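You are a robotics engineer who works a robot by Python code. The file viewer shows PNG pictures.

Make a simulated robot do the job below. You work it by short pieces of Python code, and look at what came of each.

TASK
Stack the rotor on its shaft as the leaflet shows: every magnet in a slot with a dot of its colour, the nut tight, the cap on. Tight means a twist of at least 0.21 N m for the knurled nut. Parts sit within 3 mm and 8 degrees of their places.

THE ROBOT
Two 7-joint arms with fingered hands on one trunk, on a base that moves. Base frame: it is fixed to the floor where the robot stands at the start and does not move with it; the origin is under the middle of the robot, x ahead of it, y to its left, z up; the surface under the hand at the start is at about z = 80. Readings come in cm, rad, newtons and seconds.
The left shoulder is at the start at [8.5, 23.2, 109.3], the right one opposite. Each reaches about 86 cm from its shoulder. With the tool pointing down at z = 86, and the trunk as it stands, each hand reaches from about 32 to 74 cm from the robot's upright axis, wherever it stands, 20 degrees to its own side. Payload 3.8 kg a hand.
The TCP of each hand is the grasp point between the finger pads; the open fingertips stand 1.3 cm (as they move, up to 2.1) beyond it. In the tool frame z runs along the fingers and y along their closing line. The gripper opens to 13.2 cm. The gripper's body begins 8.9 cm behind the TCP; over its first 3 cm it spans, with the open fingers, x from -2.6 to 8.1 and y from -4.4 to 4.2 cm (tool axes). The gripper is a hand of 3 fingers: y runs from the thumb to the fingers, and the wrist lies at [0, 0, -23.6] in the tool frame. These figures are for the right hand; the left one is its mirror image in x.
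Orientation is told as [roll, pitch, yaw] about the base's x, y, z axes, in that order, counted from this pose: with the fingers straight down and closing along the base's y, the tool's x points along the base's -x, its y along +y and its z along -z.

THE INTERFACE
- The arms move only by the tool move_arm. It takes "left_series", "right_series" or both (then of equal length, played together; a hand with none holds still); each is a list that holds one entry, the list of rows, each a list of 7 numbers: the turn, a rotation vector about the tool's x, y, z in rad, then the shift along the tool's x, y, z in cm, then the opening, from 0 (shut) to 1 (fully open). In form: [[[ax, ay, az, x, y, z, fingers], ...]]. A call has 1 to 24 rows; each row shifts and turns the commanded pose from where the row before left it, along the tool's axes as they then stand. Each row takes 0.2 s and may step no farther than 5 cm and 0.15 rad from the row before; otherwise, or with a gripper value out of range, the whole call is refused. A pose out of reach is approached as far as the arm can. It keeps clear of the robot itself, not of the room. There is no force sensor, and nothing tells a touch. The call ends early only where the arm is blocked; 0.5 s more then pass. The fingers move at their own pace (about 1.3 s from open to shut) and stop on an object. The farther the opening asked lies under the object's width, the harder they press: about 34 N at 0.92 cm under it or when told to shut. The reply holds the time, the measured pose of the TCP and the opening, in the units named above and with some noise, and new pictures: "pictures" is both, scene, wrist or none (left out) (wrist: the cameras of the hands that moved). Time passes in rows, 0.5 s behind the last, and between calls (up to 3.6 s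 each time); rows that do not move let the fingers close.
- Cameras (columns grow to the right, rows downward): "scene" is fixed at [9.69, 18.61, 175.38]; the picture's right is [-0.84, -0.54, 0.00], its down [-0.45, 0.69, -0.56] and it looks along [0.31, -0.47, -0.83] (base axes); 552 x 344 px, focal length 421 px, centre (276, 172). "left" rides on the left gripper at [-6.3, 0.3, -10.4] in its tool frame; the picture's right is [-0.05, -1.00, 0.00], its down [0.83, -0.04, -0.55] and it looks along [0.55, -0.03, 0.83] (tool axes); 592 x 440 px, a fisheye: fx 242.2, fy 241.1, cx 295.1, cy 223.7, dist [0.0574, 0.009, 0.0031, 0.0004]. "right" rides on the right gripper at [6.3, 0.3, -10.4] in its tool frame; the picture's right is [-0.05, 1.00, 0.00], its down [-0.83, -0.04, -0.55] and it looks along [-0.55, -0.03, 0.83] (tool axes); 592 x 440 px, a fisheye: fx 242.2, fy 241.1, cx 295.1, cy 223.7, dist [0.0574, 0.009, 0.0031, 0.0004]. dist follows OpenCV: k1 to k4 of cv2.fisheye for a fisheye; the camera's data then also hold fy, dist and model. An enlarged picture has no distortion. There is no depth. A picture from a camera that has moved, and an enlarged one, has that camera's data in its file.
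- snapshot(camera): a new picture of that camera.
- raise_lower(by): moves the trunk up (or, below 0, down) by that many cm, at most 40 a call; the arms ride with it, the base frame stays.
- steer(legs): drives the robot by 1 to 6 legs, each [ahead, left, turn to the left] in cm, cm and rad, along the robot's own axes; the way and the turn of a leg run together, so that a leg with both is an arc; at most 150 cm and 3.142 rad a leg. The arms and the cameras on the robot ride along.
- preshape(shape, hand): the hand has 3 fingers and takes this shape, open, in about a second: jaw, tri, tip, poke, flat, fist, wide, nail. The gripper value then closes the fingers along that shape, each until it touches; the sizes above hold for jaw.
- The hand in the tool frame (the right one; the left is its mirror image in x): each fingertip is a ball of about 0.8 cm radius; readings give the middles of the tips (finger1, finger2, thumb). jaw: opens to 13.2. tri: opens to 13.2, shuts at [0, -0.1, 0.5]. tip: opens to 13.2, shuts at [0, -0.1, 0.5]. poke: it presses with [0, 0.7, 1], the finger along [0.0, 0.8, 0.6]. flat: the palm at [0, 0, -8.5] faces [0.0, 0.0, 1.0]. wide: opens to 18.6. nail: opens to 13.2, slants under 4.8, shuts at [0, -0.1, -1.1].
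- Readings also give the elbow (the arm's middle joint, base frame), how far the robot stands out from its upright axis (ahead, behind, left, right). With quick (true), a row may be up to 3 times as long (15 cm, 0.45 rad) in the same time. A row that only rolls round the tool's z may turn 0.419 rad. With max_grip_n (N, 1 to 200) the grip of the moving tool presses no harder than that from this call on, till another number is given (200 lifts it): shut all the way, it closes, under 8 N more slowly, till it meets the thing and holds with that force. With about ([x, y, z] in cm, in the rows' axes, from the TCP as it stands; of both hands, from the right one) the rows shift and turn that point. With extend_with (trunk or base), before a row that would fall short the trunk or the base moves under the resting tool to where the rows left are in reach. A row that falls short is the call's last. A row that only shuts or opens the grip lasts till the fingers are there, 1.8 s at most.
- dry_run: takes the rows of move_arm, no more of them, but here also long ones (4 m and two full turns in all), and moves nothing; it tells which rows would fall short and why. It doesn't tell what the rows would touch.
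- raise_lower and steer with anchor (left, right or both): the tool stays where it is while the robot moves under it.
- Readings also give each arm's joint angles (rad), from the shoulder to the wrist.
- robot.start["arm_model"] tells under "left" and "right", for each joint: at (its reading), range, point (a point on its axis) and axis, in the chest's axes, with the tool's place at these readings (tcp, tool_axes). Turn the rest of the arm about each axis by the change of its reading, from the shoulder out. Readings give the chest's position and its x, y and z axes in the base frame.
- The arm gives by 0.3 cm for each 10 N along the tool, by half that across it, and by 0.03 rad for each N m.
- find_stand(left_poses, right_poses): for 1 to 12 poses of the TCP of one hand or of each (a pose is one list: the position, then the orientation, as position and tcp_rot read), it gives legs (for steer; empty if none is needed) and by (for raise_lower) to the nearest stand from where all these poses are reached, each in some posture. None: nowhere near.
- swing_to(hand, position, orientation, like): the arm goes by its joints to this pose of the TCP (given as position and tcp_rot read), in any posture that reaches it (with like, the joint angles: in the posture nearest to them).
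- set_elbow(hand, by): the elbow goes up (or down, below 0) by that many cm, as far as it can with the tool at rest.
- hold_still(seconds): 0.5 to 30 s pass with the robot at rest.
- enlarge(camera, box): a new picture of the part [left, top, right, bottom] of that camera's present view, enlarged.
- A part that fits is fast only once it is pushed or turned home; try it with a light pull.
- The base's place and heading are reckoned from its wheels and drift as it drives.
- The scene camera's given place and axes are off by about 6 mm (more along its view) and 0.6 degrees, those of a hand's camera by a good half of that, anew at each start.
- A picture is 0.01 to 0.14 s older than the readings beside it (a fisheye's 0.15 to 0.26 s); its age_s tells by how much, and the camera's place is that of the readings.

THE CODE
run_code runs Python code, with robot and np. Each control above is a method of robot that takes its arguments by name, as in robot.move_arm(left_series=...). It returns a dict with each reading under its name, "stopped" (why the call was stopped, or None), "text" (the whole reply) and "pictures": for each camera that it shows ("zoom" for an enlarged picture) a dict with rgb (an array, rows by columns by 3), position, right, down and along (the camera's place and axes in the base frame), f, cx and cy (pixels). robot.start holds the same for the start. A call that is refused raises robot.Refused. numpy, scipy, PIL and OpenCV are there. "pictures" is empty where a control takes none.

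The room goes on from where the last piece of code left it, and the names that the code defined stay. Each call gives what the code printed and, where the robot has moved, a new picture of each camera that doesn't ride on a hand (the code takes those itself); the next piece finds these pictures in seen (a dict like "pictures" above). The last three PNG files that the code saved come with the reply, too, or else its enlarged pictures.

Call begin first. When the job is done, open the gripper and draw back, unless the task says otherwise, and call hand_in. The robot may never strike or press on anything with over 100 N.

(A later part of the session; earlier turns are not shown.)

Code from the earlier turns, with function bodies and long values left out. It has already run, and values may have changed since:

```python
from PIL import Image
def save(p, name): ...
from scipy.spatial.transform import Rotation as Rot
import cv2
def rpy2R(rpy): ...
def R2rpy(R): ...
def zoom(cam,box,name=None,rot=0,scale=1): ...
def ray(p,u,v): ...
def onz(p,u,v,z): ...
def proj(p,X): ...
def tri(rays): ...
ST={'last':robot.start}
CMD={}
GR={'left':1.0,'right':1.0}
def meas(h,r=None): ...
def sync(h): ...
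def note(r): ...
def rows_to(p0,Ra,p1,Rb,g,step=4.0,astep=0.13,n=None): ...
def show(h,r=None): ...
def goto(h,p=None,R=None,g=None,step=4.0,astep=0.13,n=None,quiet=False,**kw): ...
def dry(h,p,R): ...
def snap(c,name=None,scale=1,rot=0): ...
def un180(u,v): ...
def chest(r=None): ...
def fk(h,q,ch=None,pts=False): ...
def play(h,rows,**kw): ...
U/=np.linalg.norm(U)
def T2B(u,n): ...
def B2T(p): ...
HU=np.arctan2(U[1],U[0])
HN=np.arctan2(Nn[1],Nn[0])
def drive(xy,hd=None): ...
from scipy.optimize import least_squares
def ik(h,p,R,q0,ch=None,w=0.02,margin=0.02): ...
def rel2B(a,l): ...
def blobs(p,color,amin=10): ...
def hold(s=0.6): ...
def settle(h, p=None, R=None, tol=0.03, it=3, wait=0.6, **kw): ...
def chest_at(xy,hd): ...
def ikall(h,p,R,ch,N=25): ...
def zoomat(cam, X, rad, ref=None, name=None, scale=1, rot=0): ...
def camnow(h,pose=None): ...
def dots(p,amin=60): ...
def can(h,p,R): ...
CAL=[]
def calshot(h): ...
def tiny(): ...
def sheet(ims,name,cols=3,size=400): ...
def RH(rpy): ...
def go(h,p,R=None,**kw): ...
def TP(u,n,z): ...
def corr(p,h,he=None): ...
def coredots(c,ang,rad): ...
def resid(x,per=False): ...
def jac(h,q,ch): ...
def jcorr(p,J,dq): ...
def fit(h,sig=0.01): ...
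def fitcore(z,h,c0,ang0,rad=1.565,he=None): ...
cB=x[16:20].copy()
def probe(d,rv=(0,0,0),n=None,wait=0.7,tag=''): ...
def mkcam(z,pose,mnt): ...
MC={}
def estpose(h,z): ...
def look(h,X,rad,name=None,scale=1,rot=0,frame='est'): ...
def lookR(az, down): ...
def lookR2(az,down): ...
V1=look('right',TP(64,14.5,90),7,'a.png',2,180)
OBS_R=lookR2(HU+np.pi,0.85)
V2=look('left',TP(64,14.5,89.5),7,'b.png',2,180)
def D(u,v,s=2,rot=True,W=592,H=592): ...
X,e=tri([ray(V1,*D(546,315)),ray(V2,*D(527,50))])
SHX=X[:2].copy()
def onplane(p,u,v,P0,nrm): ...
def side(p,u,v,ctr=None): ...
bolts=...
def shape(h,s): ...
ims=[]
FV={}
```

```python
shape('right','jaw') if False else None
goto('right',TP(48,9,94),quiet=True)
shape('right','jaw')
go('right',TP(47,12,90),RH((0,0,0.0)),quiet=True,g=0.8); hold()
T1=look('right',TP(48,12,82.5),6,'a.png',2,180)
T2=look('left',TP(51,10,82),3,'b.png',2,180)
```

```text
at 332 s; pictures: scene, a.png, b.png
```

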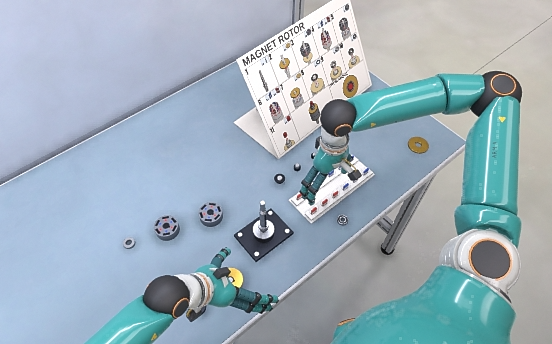

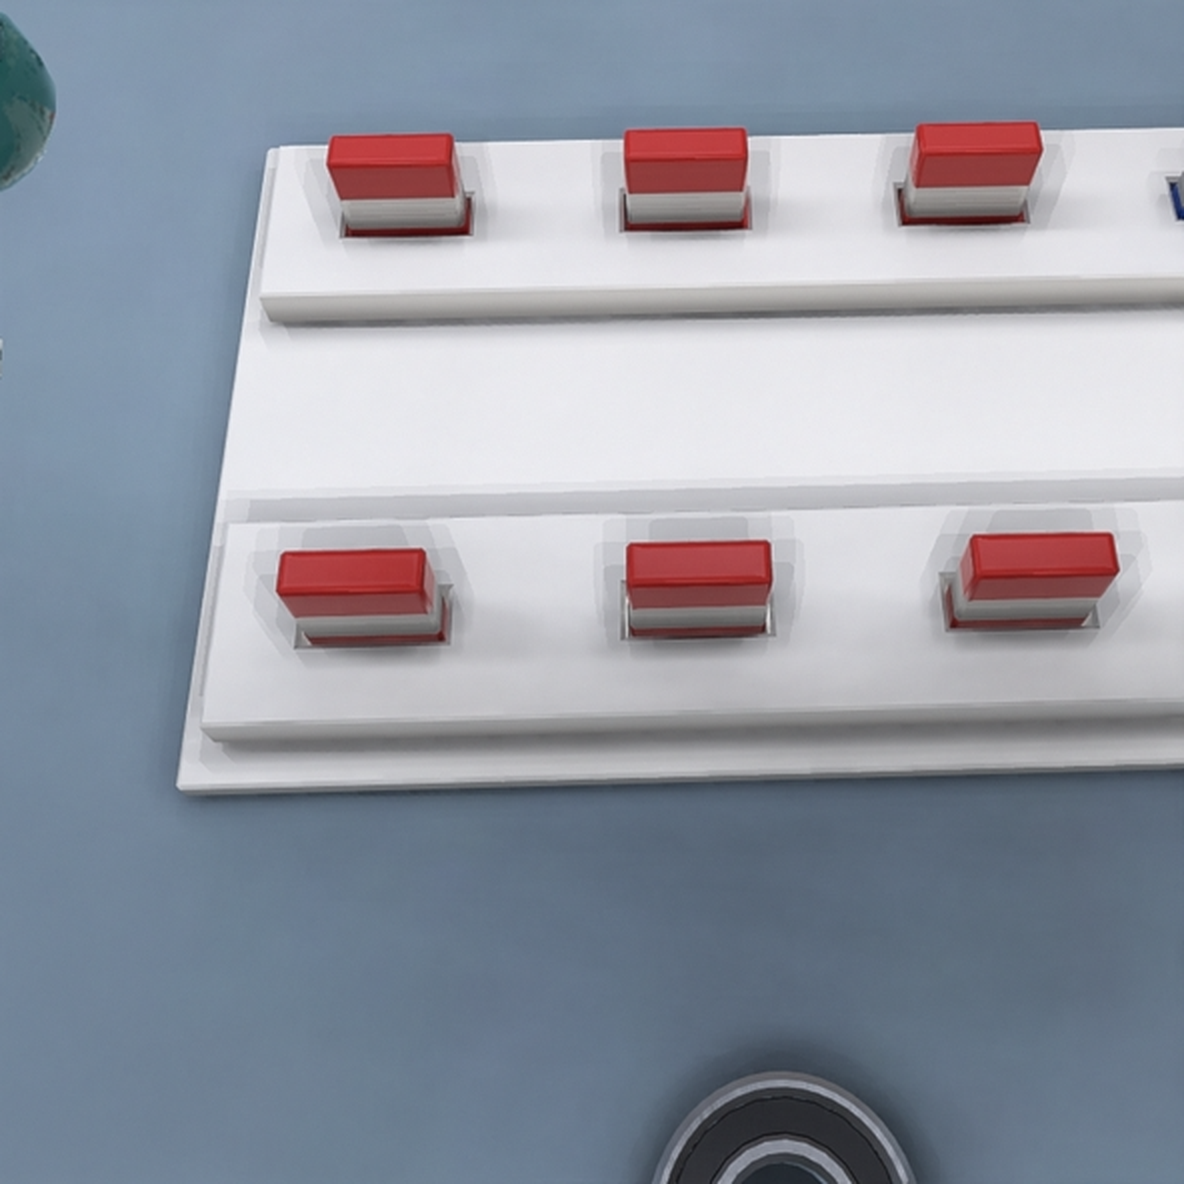

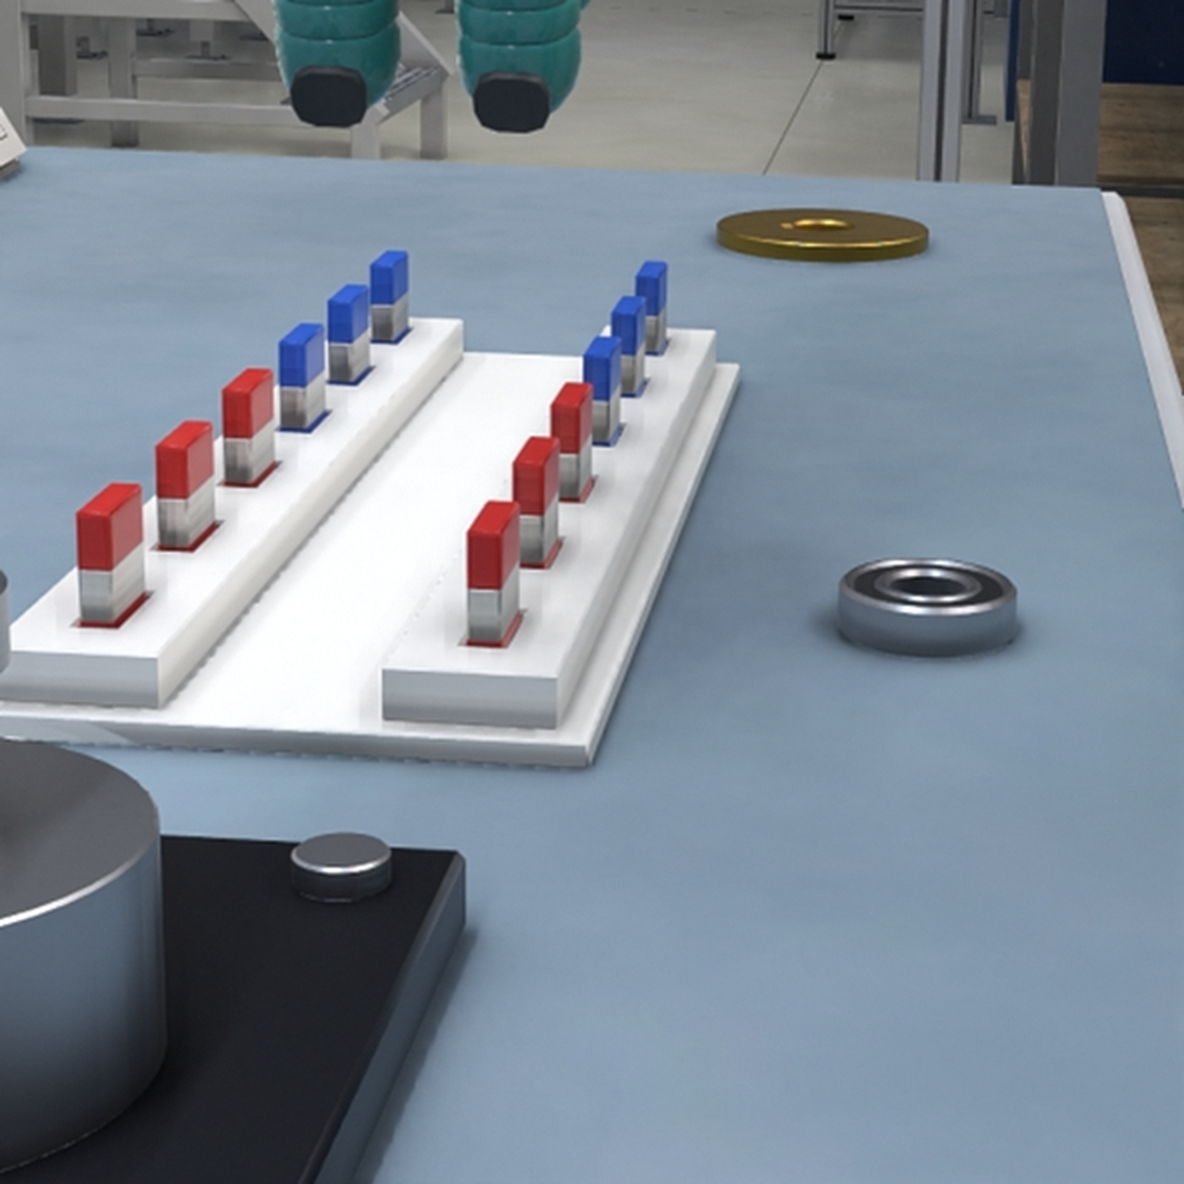

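```python
def T3(X): return np.r_[B2T(X),X[2]]
for n,a,b in [('near0 topLfront',(278,592),(509,520)),('far0 topLfront',(328,167),(110,520)),('strip corner',(203,725),(558,679)),('base corner',(178,786),(588,745)),('strip far',(261,298),(158,657))]:
    X,e=tri([ray(T1,*D(*a)),ray(T2,*D(*b))]); print(n,T3(X),e)
zt=82.6
for n,pts in dict(near0=[(279,550),(425,547),(426,590),(277,594)],near1=[(627,542),(770,539),(773,583),(627,587)],near2=[(971,534),(1113,532),(1118,575),(974,578)],far0=[(329,135),(453,133),(452,165),(327,168)],far1=[(624,129),(747,127),(748,159),(624,162)]).items():
    P=np.array([T3(onz(T1,*D(*q),zt)) for q in pts]); print(n,P.mean(0),np.linalg.norm(P[1]-P[0]),np.linalg.norm(P[2]-P[1]),np.arctan2(*(P[0]-P[1])[1::-1]))
# slot size from the earlier close view of a core
c=[c for c in CAL if c['h']=='right' and c['core']=='B'][2]
cam=mkcam(c['cam'],c['tcp'],MC['right']); cam['rgb']=c['rgb']
def fitcore2(cam,c0,ang0,rad=1.56,zfix=None):
    d=dots(cam); W=[onz(cam,a[1],a[2],c0[2]) for a in d]; Dd=coredots(c0,ang0,rad); use=[]
    bl=[w for w,a in zip(W,d) if a[0]=='b']
    sh=np.mean(bl,0)-c0 if len(bl)==3 else np.zeros(3)
    for a,w in zip(d,W):
        e=np.linalg.norm(Dd-(w-sh),axis=1); j=e.argmin()
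        if e[j]<0.5 and (j%2==0)==(a[0]=='r'): use.append((j,a[1],a[2]))
    use=np.array(use); J=use[:,0].astype(int)
    s=least_squares(lambda x:np.r_[(proj(cam,coredots(x[:3],x[3],rad))[J]-use[:,1:]).ravel(),0 if zfix is None else (x[2]-zfix)*100],np.r_[c0,ang0])
    return s.x,np.sqrt(np.mean(s.fun**2)),len(J)
f,rm,n=fitcore2(cam,cB[:3],cB[3]); print(f,rm,n)
def rectify(cam,c,ang,half,ppc,z=None):
    N=int(2*half*ppc); g=(np.arange(N)-(N-1)/2)/ppc; a,b=np.meshgrid(g,-g)
    ex=np.array([np.cos(ang),np.sin(ang),0]);ey=np.array([-np.sin(ang),np.cos(ang),0])
    X=np.array([c[0],c[1],c[2] if z is None else z])+a.reshape(-1,1)*ex+b.reshape(-1,1)*ey
    uv=proj(cam,X).astype(np.float32)
    return cv2.remap(np.asarray(cam['rgb']).astype(np.uint8),uv[:,0].reshape(N,N),uv[:,1].reshape(N,N),cv2.INTER_CUBIC)
Image.fromarray(rectify(cam,f[:3],f[3],3,200)).save('a.png')
```

```text
near0 topLfront [51.477 11.266 82.93 ] [0.093, 0.093]
far0 topLfront [51.403 16.838 82.69 ] [0.081, 0.081]
strip corner [52.643 10.41  81.046] [0.074, 0.074]
base corner [53.068  9.937 80.272] [0.066, 0.066]
strip far [52.517 15.889 81.079] [0.051, 0.051]
near0 [50.776 11.679 82.6  ] 1.620149376615552 0.4857273270348017 0.026085074883057117
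near1 [46.94  11.582 82.6  ] 1.5965412572024082 0.49703371704232385 0.02563542978771672
near2 [43.11  11.492 82.6  ] 1.5931784513440432 0.48858034461917715 0.03269171339213251
far0 [50.653 17.216 82.6  ] 1.6174085586740163 0.49743090270798757 0.027277845863687547
far1 [46.817 17.13  82.6  ] 1.612692500159613 0.4993936204742092 0.027107940659179635
[ 52.049 -17.907  82.616   3.04 ] 0.027082441781914487 6
at 332 s; pictures: a.png
```

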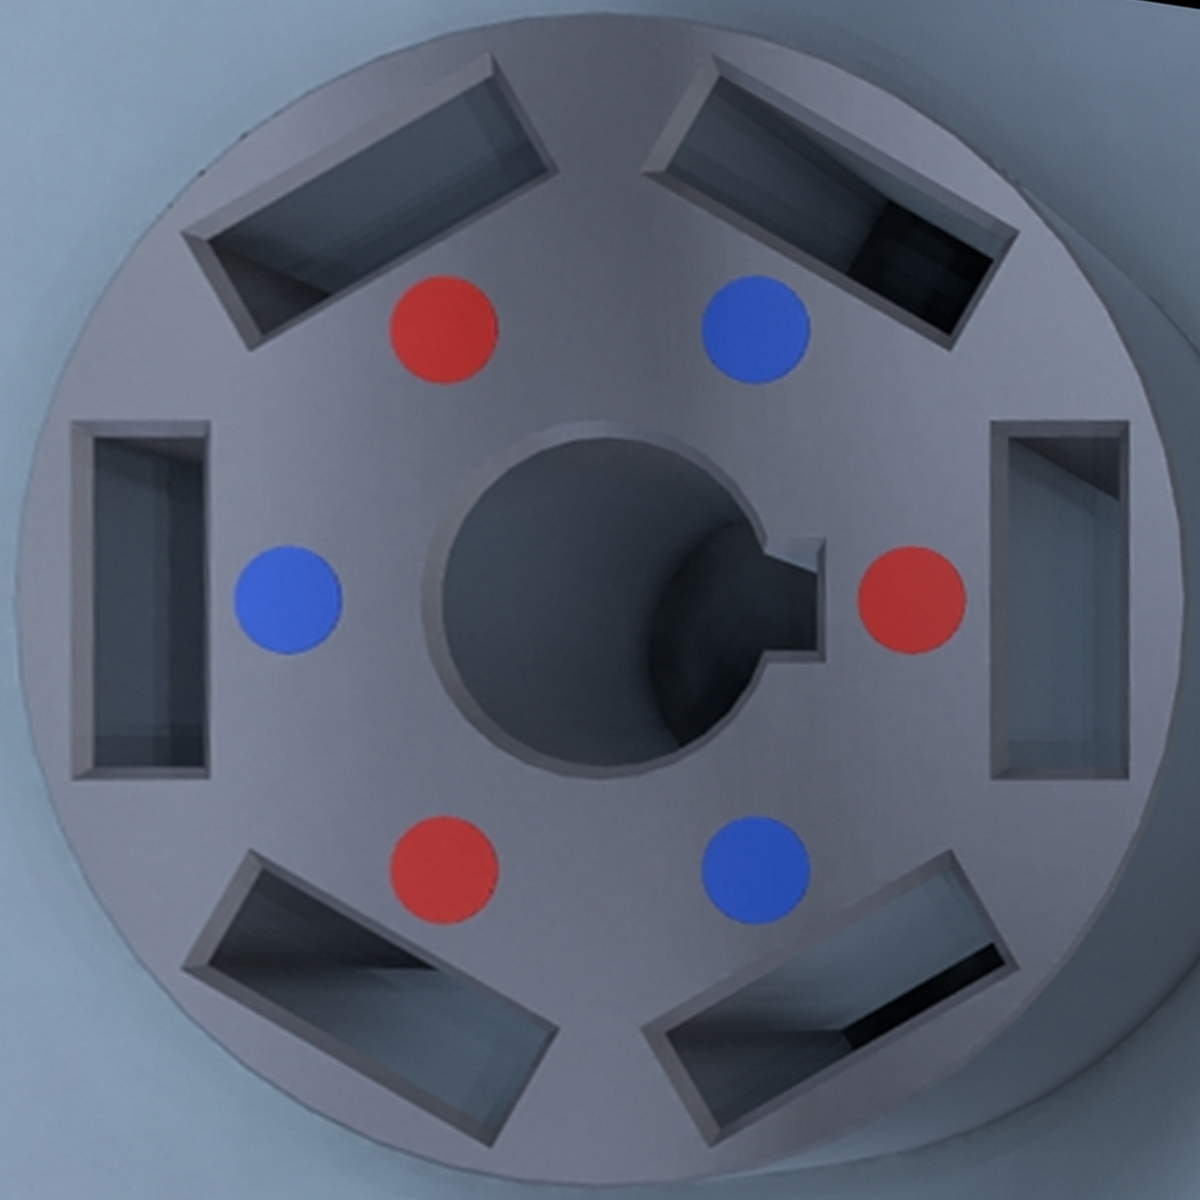

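```python
go('left',TP(102,16,96),quiet=True)
go('right',TP(47,10,101),quiet=True)
go('right',TP(78,10.5,101),RH((0,0,0.03)),quiet=True)
go('right',TP(78,10.5,88),quiet=True,g=0.62); hold()
B1=look('right',TP(78,10.5,81.7),4.5,'a.png',2,180)
B1L=look('left',TP(78,10.5,82),4.5,'b.png',2,180)
```

```text
at 339 s; pictures: scene, a.png, b.png
```

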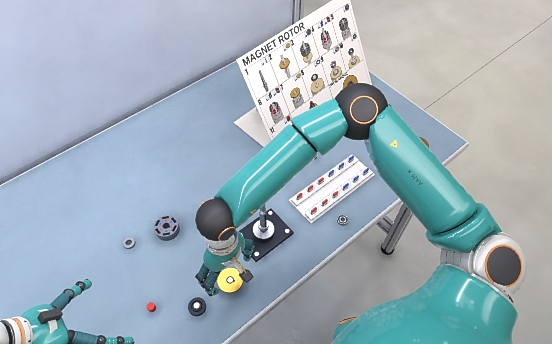

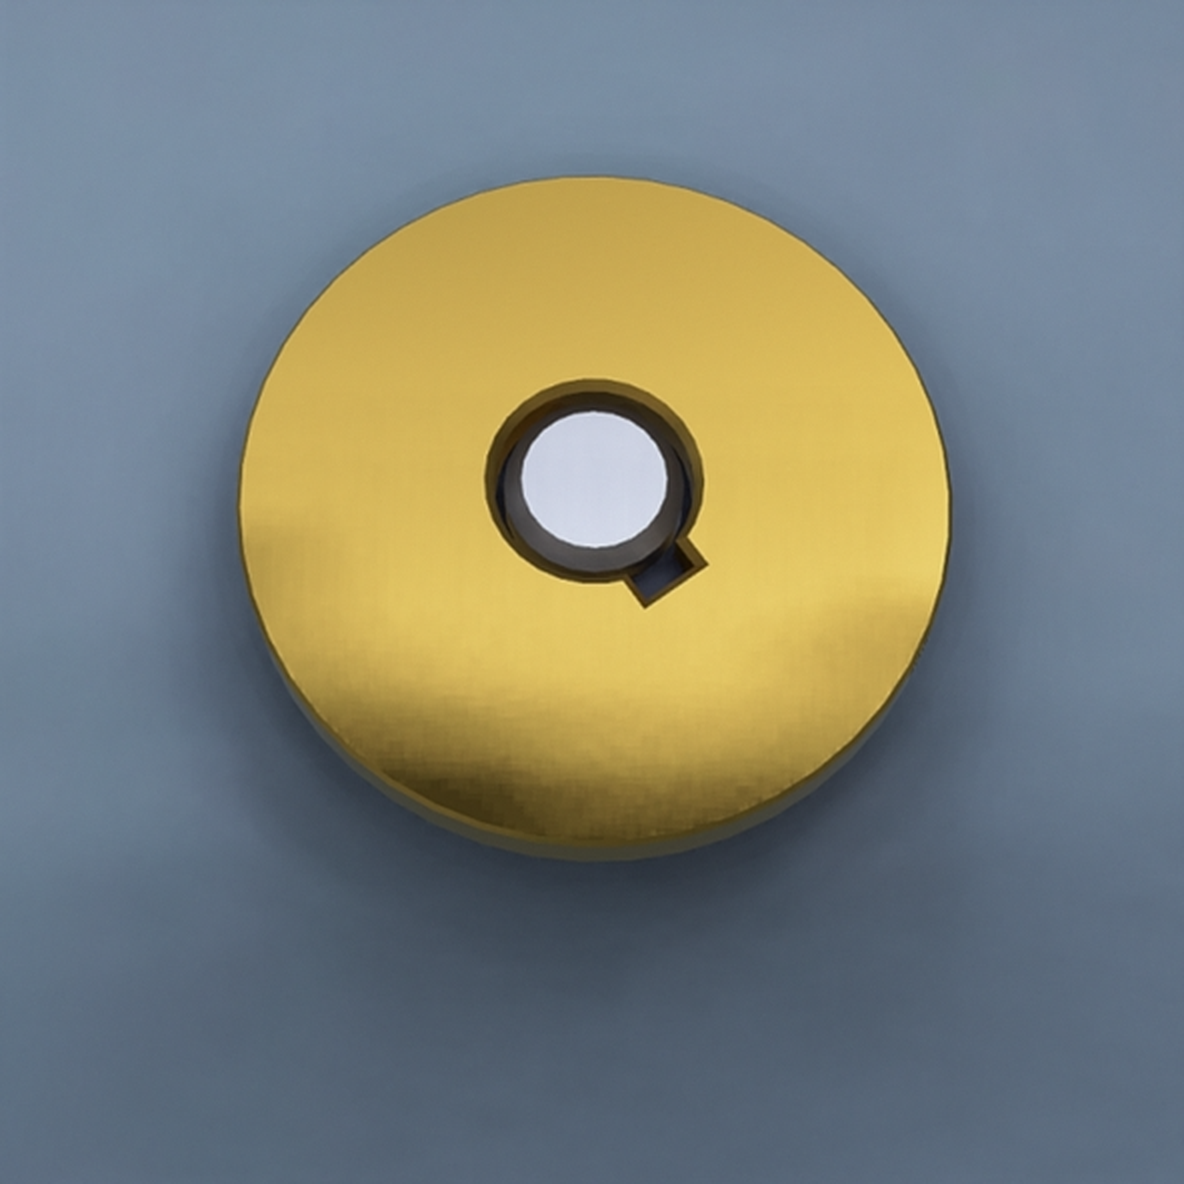

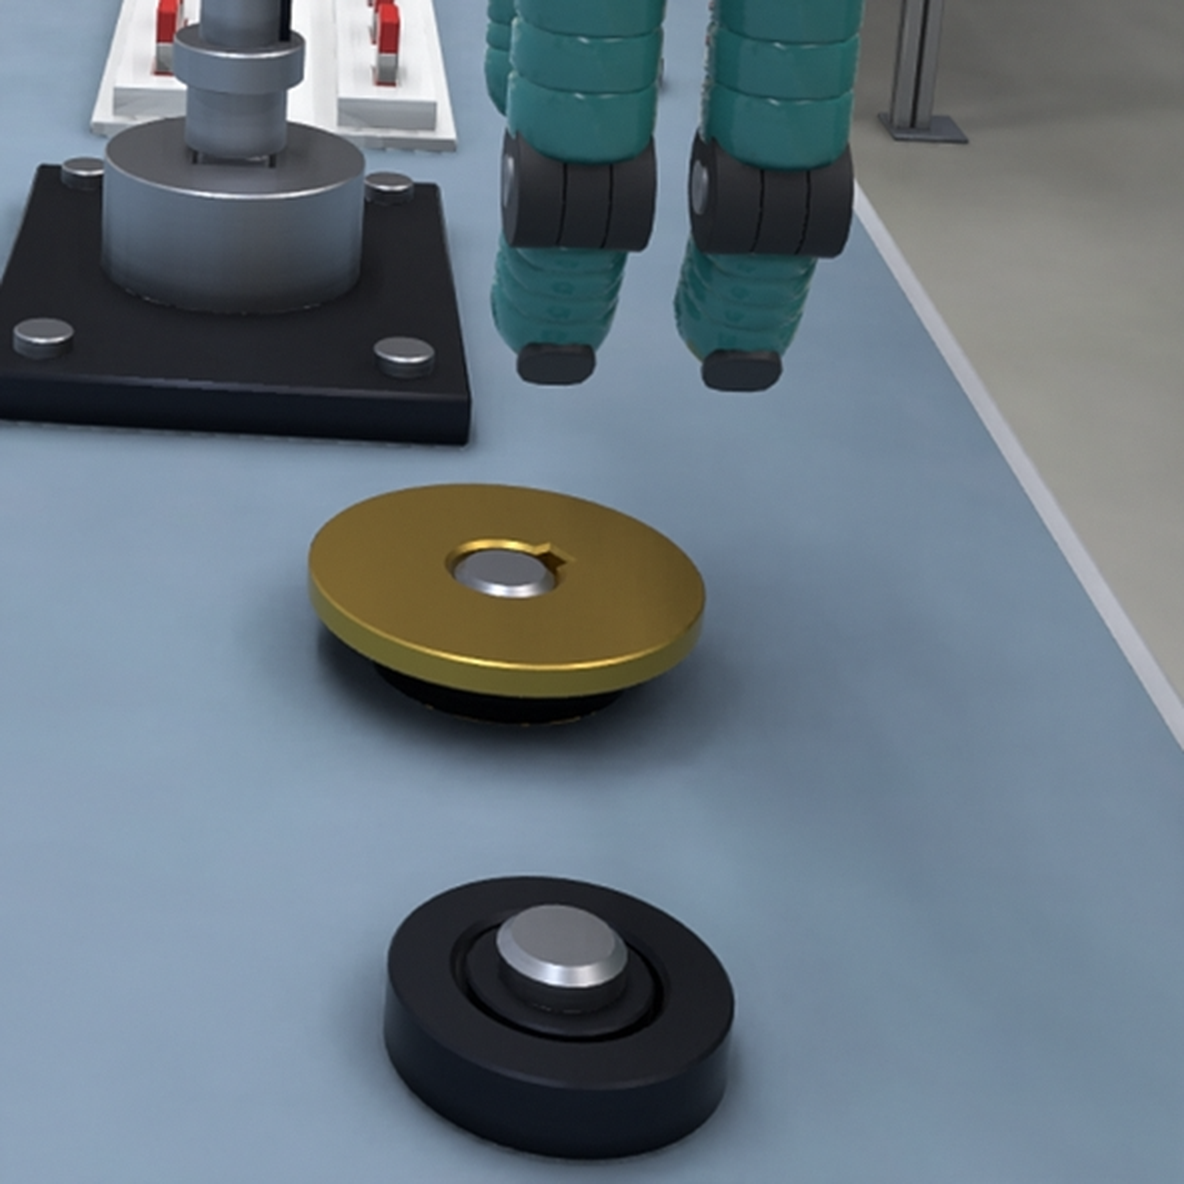

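```python
from scipy.ndimage import map_coordinates, gaussian_filter
def prep(cam):
    if 'sm' not in cam:
        im=np.asarray(cam['rgb']).astype(float); cam['sm']=[gaussian_filter(im[...,k],0.8) for k in range(3)]
    return cam['sm']
def edgefit(cam,model,x0,search=(10,5,3,2),prior=None,thr=3.0,mask=None):
    sm=prep(cam); x=np.array(x0,float); H,W=sm[0].shape
    for S in search:
        P,T=model(x); uv=proj(cam,P); t=proj(cam,P+0.01*T)-uv; t/=np.linalg.norm(t,axis=1)[:,None]; nr=np.c_[-t[:,1],t[:,0]]
        s=np.arange(-S-1,S+1.01,0.25); pts=uv[:,None,:]+s[None,:,None]*nr[:,None,:]
        prof=np.stack([map_coordinates(c,[pts[...,1],pts[...,0]],order=1,mode='nearest') for c in sm],-1)
        g=np.linalg.norm(prof[:,8:]-prof[:,:-8],axis=-1)/2; sc=s[4:-4]
        gw=g*np.exp(-0.5*(sc/(S*0.9))**2); k=gw.argmax(1)
        k=np.array([max(0,kk-3)+g[i,max(0,kk-3):kk+4].argmax() for i,kk in enumerate(k)])
        ok=(g[np.arange(len(k)),k]>thr)&(k>0)&(k<len(sc)-1)&(uv[:,0]>3)&(uv[:,0]<W-4)&(uv[:,1]>3)&(uv[:,1]<H-4)
        if mask is not None: ok&=~mask[np.clip(uv[:,1].astype(int),0,H-1),np.clip(uv[:,0].astype(int),0,W-1)]
        E=uv+sc[k][:,None]*nr
        def r(y):
            d=((proj(cam,model(y)[0])-E)*nr).sum(1)[ok]
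            return np.r_[d,prior(y)] if prior else d
        so=least_squares(r,x,loss='cauchy',f_scale=max(0.6,S/5)); x=so.x
    d=so.fun[:ok.sum()]; cam['fit']=(proj(cam,model(x)[0]),E[ok])
    return x,dict(med=round(float(np.median(abs(d))),2),inl=int((abs(d)<1).sum()),n=len(ok))
def arc(c,r,a0,a1,n=40,Rm=None):
    a=np.linspace(a0,a1,n); P=np.c_[r*np.cos(a),r*np.sin(a),0*a]; T=np.c_[-np.sin(a),np.cos(a),0*a]
    if Rm is not None: P=P@Rm.T; T=T@Rm.T
    return np.array(c)+P,T
def seg(A,B,n=8,trim=0.15):
    A,B=np.array(A,float),np.array(B,float); s=np.linspace(trim,1-trim,n)[:,None]; return A+s*(B-A),np.tile((B-A)/np.linalg.norm(B-A),(n,1))
def cat(L): return np.vstack([a for a,b in L]),np.vstack([b for a,b in L])
def overlay(cam,name=None,extra=None,rot=True,s=2):
    im=cv2.resize(np.asarray(cam['rgb']).astype(np.uint8),None,fx=s,fy=s,interpolation=cv2.INTER_CUBIC)
    def dot(p,col):
        if np.all(np.abs(p)<5000): cv2.circle(im,(int(round(((p[0]+.5)*s-.5)*16)),int(round(((p[1]+.5)*s-.5)*16))),int(1.3*16),col,-1,cv2.LINE_AA,4)
    if 'fit' in cam:
        for p in cam['fit'][0]: dot(p,(0,255,0))
    if extra is not None:
        for p in np.atleast_2d(proj(cam,extra)): dot(p,(255,0,255))
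    if rot: im=im[::-1,::-1]
    if name: Image.fromarray(im).save(name)
    return im
def Rz(a): return Rot.from_euler('z',a).as_matrix()
def discmodel(cam,ro=2.925,rh=0.895,tilt=False,span=1.35):
    def m(x):
        c=x[:3]; Rt=Rot.from_rotvec([x[4],x[5],0]).as_matrix() if tilt else np.eye(3)
        Rk=Rt@Rz(x[3])
        L=[arc(c,ro,far-span,far+span,50,Rt),arc(c,rh,0.45,2*np.pi-0.45,50,Rk)]
        K=[c+Rk@np.array(k) for k in [(0.86,0.31,0),(1.125,0.31,0),(1.125,-0.31,0),(0.86,-0.31,0)]]
        L+=[seg(K[0],K[1],6,0.25),seg(K[1],K[2],10),seg(K[2],K[3],6,0.25)]
        return cat(L)
    al=cam['along']; far=np.arctan2(al[1],al[0])
    return m
X,e=tri([ray(B1,*D(594,479)),ray(B1L,*D(507,568))]); print(T3(X),e)
k=onz(B1,*D(677,586),X[2])-onz(B1,*D(594,481),X[2]); ang=np.arctan2(k[1],k[0])
print('ro',np.linalg.norm(onz(B1,*D(239,505),X[2])-onz(B1,*D(951,505),X[2]))/2,'rh',np.linalg.norm(onz(B1,*D(485,480),X[2])-onz(B1,*D(704,480),X[2]))/2)
f,inf=edgefit(B1,discmodel(B1),np.r_[X,ang]); print(f,inf,T3(f[:3]),'key rel -n',(f[3]-HN)%(2*np.pi)-np.pi)
overlay(B1,'a.png')
c=f[:2]; print('thick',side(B1L,*D(530,664),c+2.9*U),side(B1L,*D(530,696),c+2.9*U))
# shaft key direction from V1
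for zz,(u,v) in [(91.7,(577,466)),(85.7,(604,524))]:
    K=onz(V1,*D(u,v),zz); d=K[:2]-SHX; print('key',d,np.linalg.norm(d),(np.arctan2(d[1],d[0])-HN)%(2*np.pi)-np.pi)
d=(bolts[0]-bolts[1]+bolts[3]-bolts[2])[:2]; print('plate',np.arctan2(d[1],d[0])-HU)
```

```text
[77.845 11.144 81.514] [0.05, 0.05]
ro 2.928615619315379 rh 0.9070582019231656
[37.933 -6.369 81.54  -2.858] {'med': 0.29, 'inl': 94, 'n': 122} [77.83  11.181 81.54 ] key rel -n 0.5870882586913257
thick [-0.119 81.51 ] [-0.152 81.019]
key [-0.791  0.285] 0.8410324054930962 -0.04213876101642278
key [-0.847  0.359] 0.9194112971792593 -0.09735032607021488
plate -0.0233053860847674
at 339 s; pictures: a.png
```

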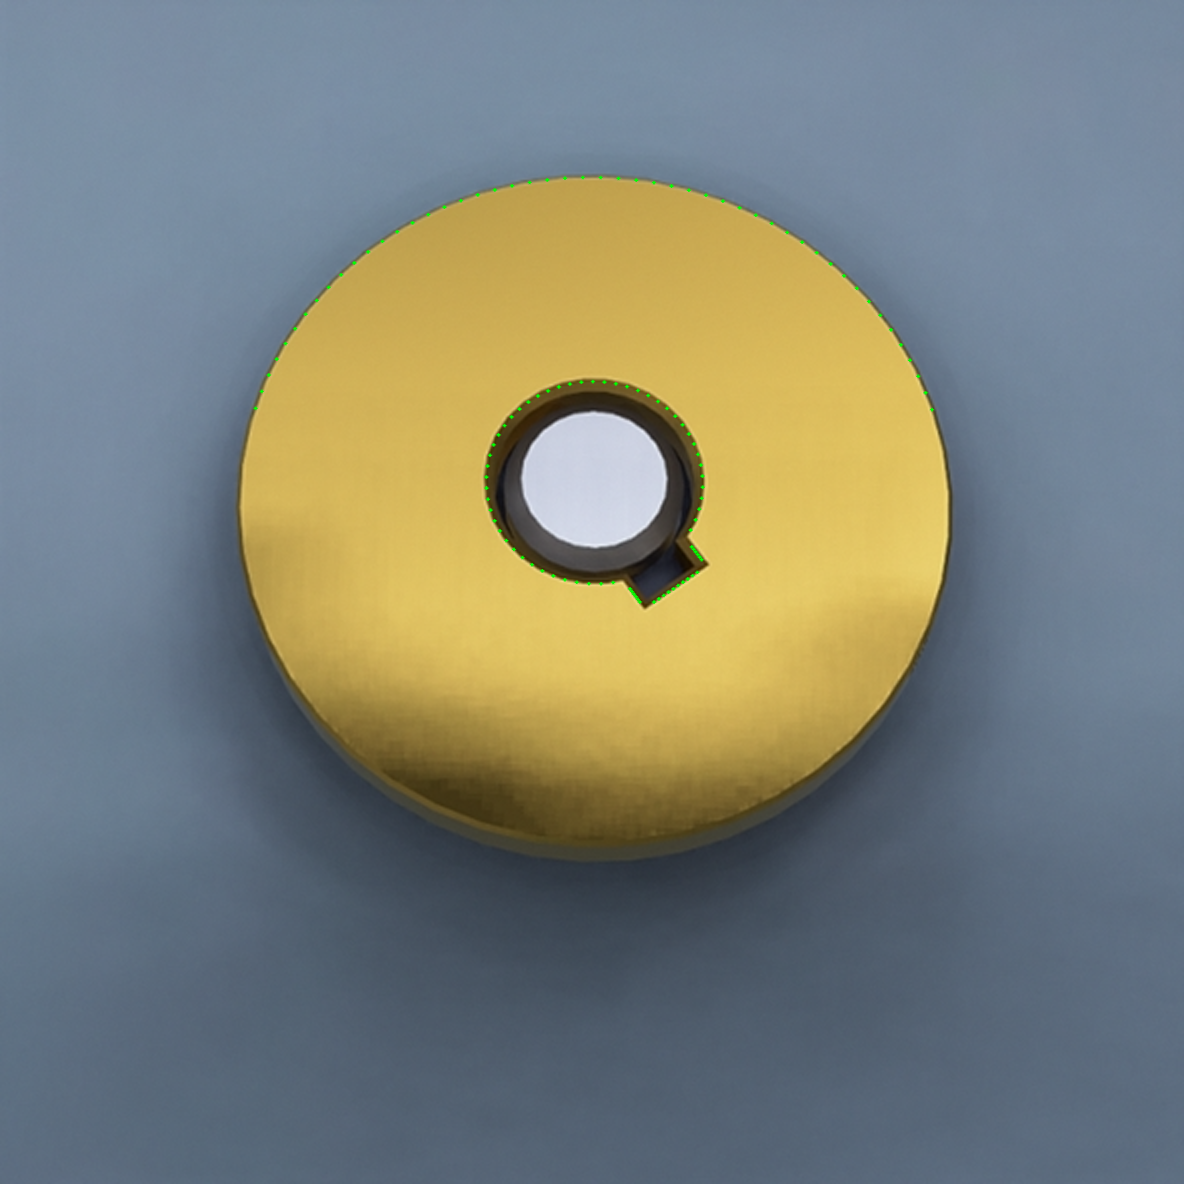

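```python
def yawR(key): return rpy2R([0,0,key-np.pi])   # right tool +x (camera side) along base angle 'key'
def intool(pose,X): return pose[1].T@(np.array(X)-pose[0])
d1=f.copy()
go('right',np.r_[d1[:2],84.0],yawR(d1[3]),quiet=True,g=0.55,step=2); hold()
def seedisc(guess,rad=3.8,name=None,tilt=False,span=1.35,search=(12,6,3,2)):
    c=look('right',guess[:3],rad,frame='cmd')
    x0=np.r_[guess[:4],0,0] if tilt else guess[:4]
    f,inf=edgefit(c,discmodel(c,rh=0.9,tilt=tilt,span=span),x0,search=search)
    if name: overlay(c,name)
    return f,inf,c
f,inf,c=seedisc(d1,search=(25,12,6,3,2)); print(f,inf,intool(CMD['right'],f[:3]))
goto('right',np.r_[f[:2],f[2]-0.25+0.46],yawR(f[3]),step=1); hold()
f,inf,c=seedisc(f,name='a.png'); print(f,inf,intool(CMD['right'],f[:3]))
L=look('left',np.r_[d1[:2],82],4.5,'b.png',2,180)
```

```text
[38.055 -6.316 81.353 -2.875] {'med': 0.26, 'inl': 97, 'n': 122} [-0.133  0.017  2.647]
right t 342.4 pos [37.87, -6.46, 81.72] rot [-0.001, 0.001, 0.266] w 7.13 stop None
   err [-0.185 -0.144  0.157] [-0.001  0.001 -0.001]
[38.055 -6.306 81.331 -2.87 ] {'med': 0.31, 'inl': 104, 'n': 122} [-0.003  0.009  0.232]
at 343 s; pictures: scene, a.png, b.png
```

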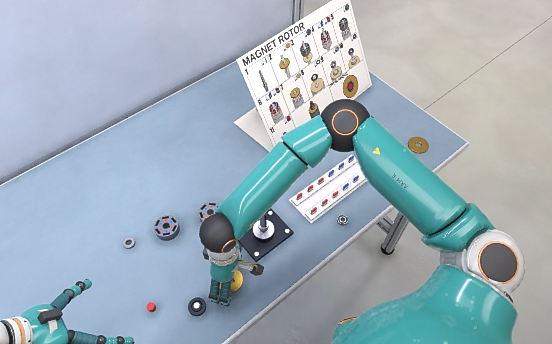

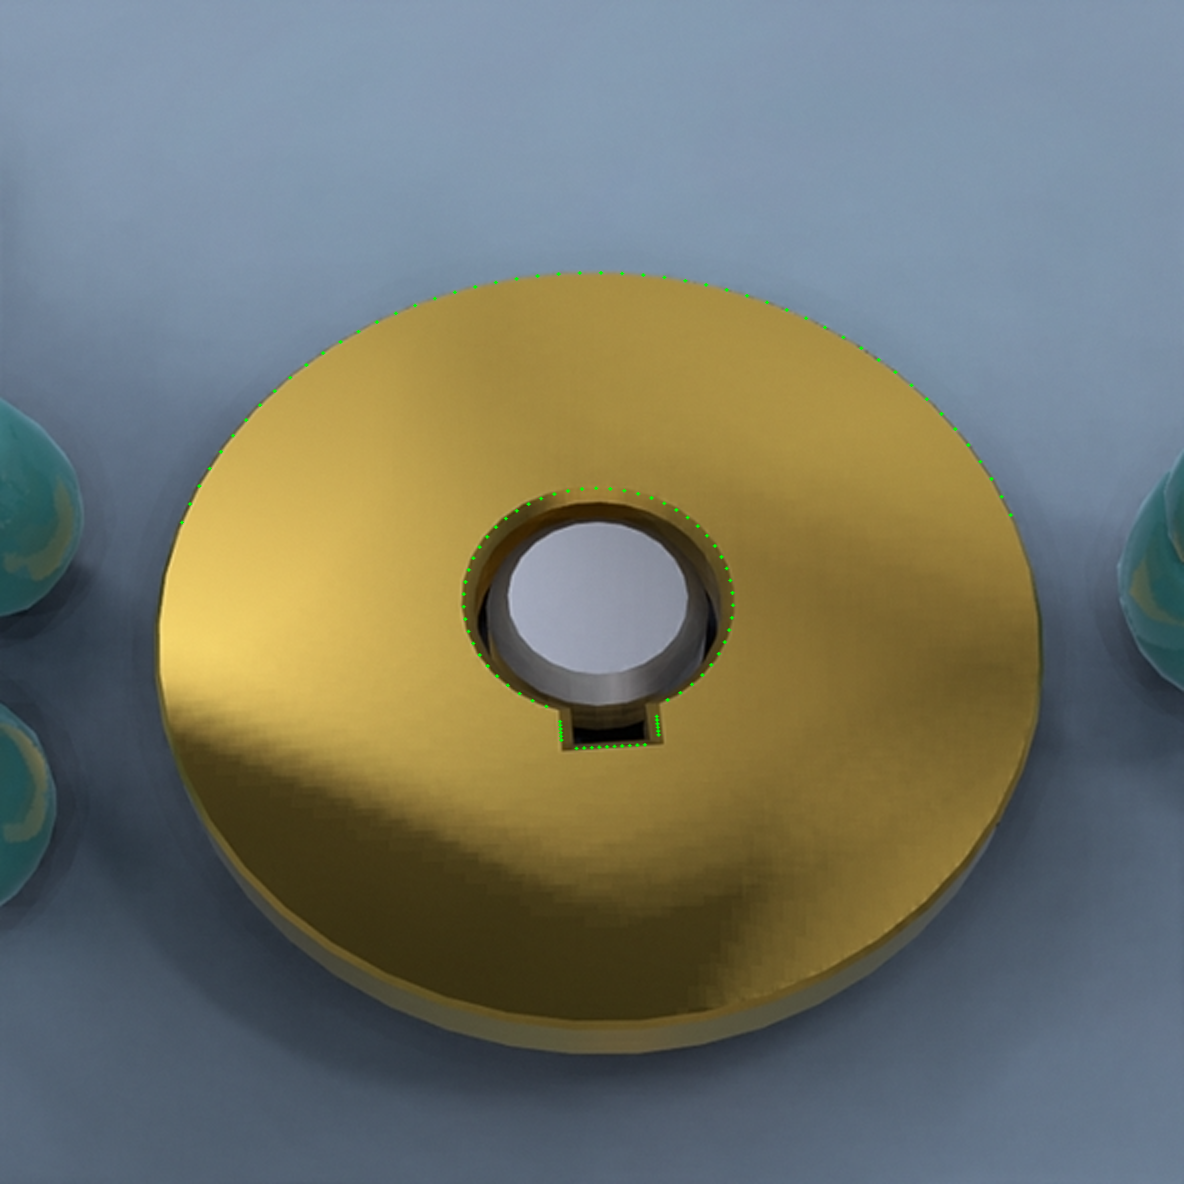

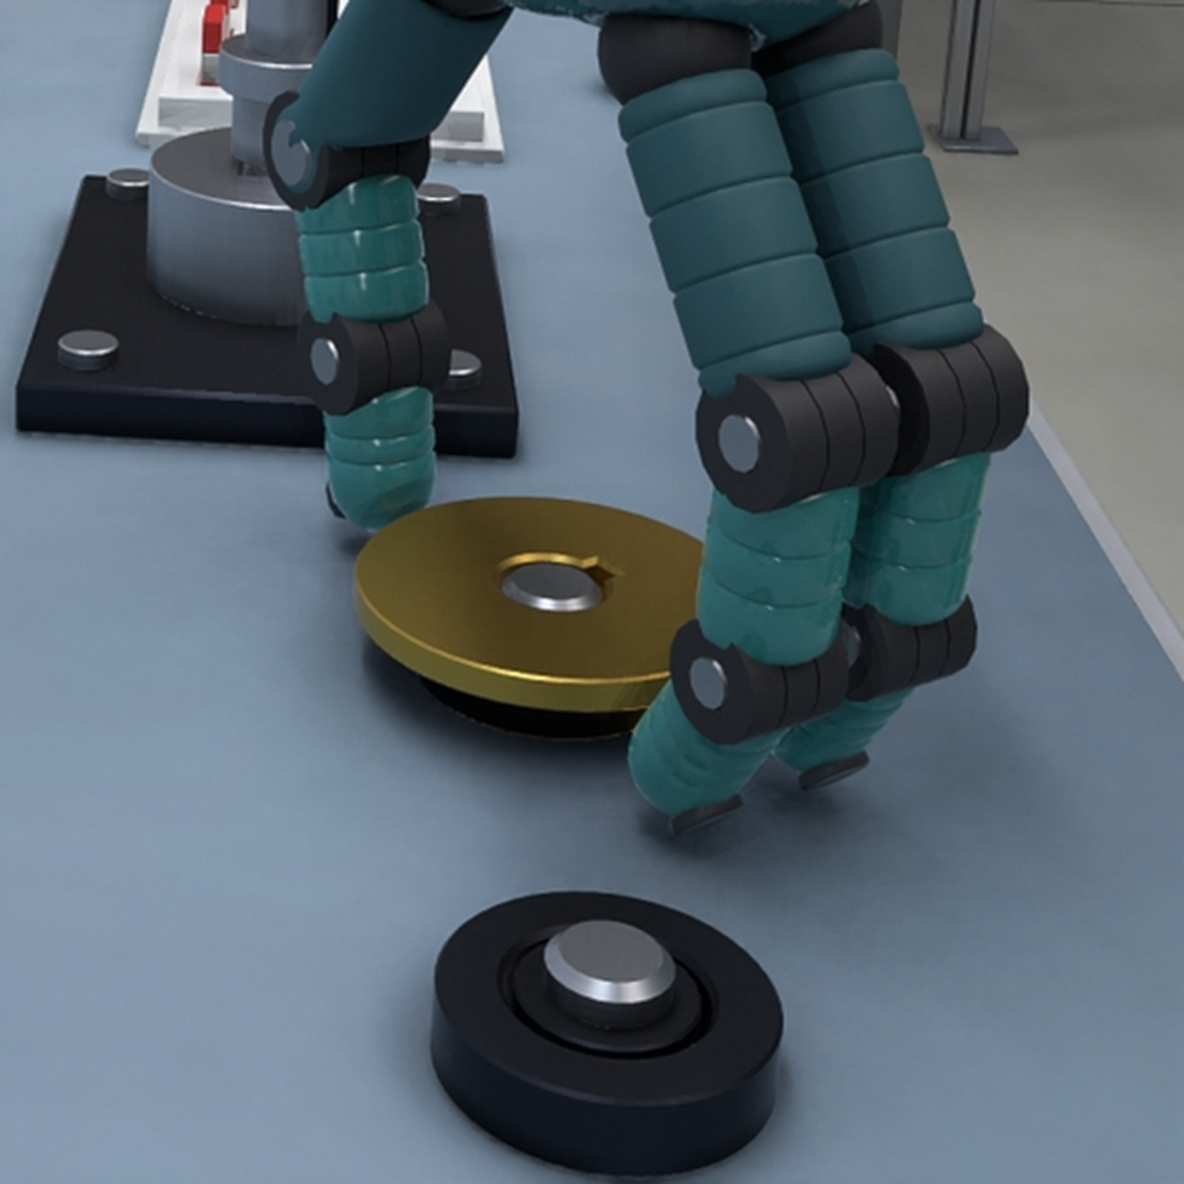

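```python
goto('right',g=0.0,max_grip_n=12); hold()
print(ST['last']['right_fingertips'])
f1,inf,c=seedisc(f,tilt=True,span=0.9); print(f1,inf,intool(CMD['right'],f1[:3]))
pre=CMD['right'][0].copy()
goto('right',pre+[0,0,2.0],step=0.5); hold()
g=f1.copy(); g[2]+=2
f2,inf,c=seedisc(g,name='a.png',tilt=True,span=0.9); print(f2,inf,intool(CMD['right'],f2[:3]))
L=look('left',np.r_[d1[:2],83.5],4.5,'b.png',1.5,180)
```

```text
right t 344.3 pos [37.88, -6.49, 81.74] rot [-0.001, -0.001, 0.266] w 5.26 stop None
   err [-0.175 -0.174  0.177] [-0.001 -0.001 -0.001]
[[1.26, 3.35, 0.5], [-1.2, 3.39, 0.46], [-0.04, -3.47, 0.41]]
[37.993 -6.218 81.408 -2.827 -0.004  0.011] {'med': 0.26, 'inl': 109, 'n': 122} [0.034 0.111 0.155]
right t 346.0 pos [37.97, -6.34, 83.6] rot [-0.001, -0.001, 0.266] w 5.21 stop None
   err [-0.085 -0.024  0.037] [-0.001 -0.001 -0.001]
[38.015 -6.213 83.385 -2.843 -0.006  0.015] {'med': 0.27, 'inl': 106, 'n': 122} [0.012 0.11  0.177]
at 347 s; pictures: scene, a.png, b.png
```

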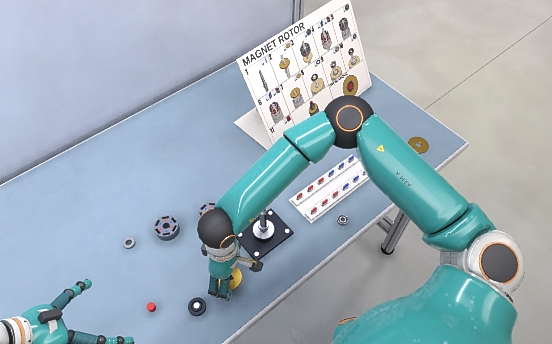

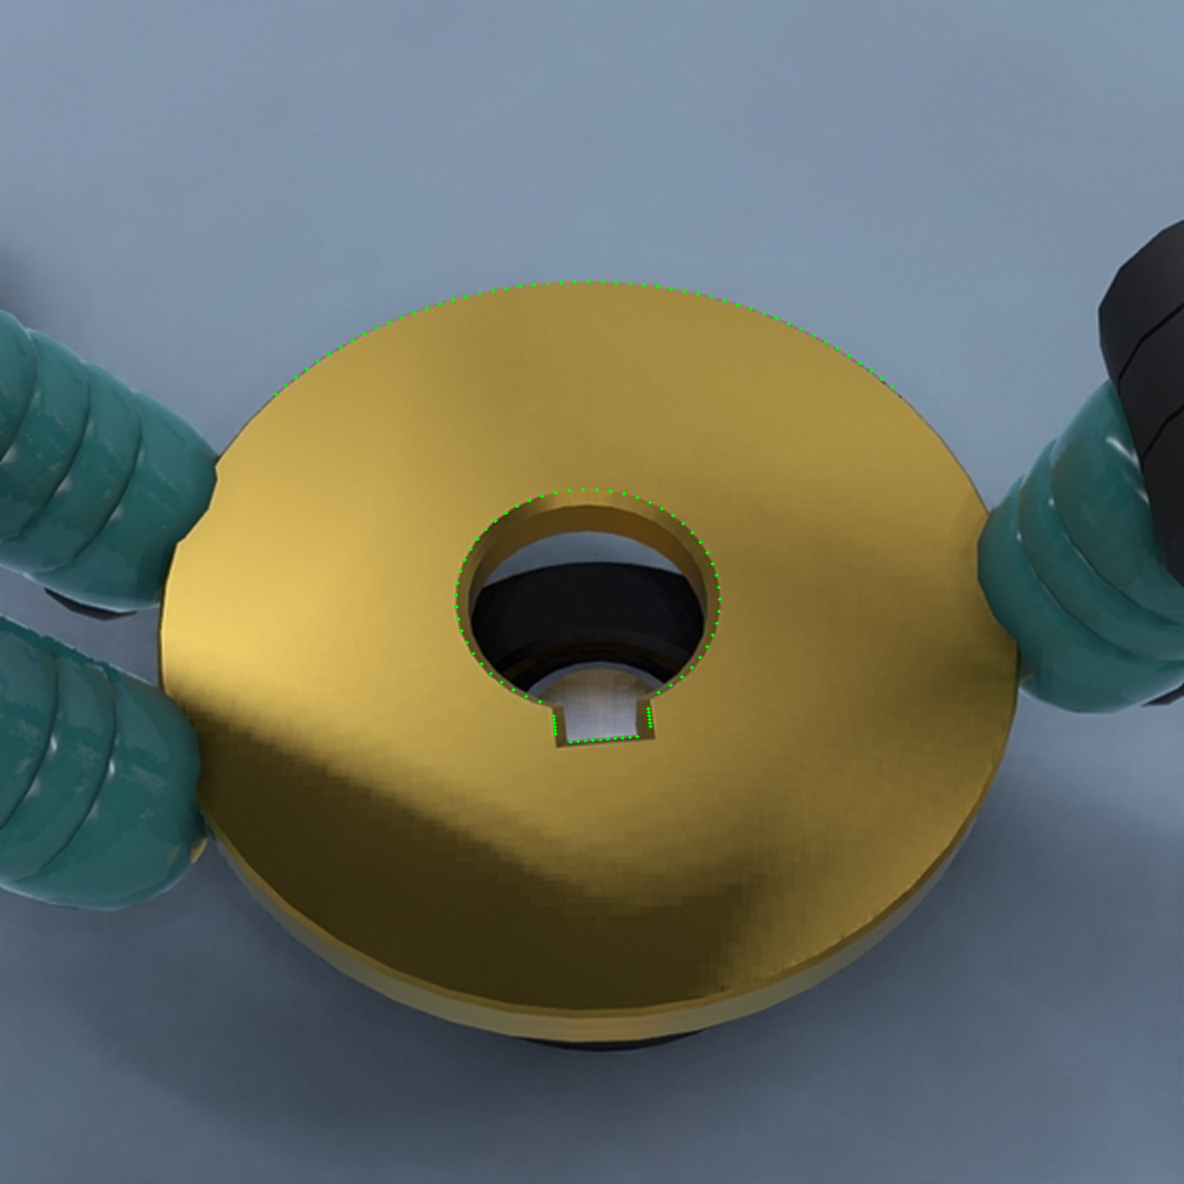

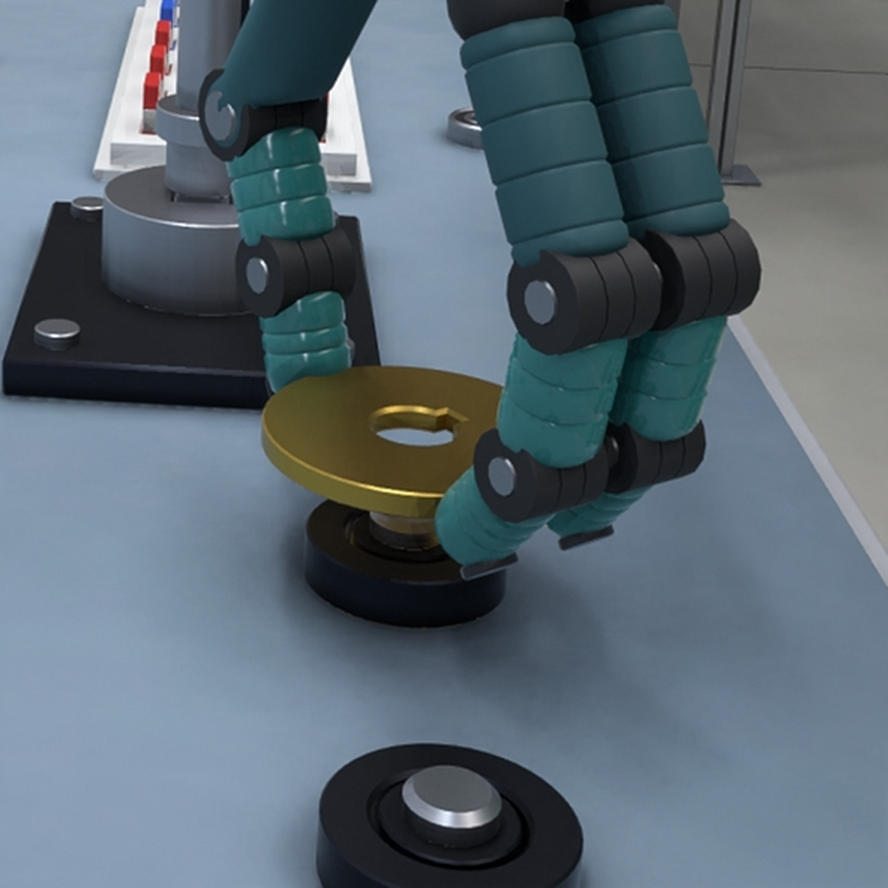

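```python
go('right',TP(77.8,8,93),quiet=True,step=3)
go('right',TP(64.25,7.5,92),yawR(HN+np.pi-0.02),quiet=True,step=3)
go('left',TP(81,15.3,90),OBS_R,quiet=True); hold()
K1=look('right',np.r_[SHX,92.5],3.2,'a.png',2,180)
```

```text
at 351 s; pictures: scene, a.png
```

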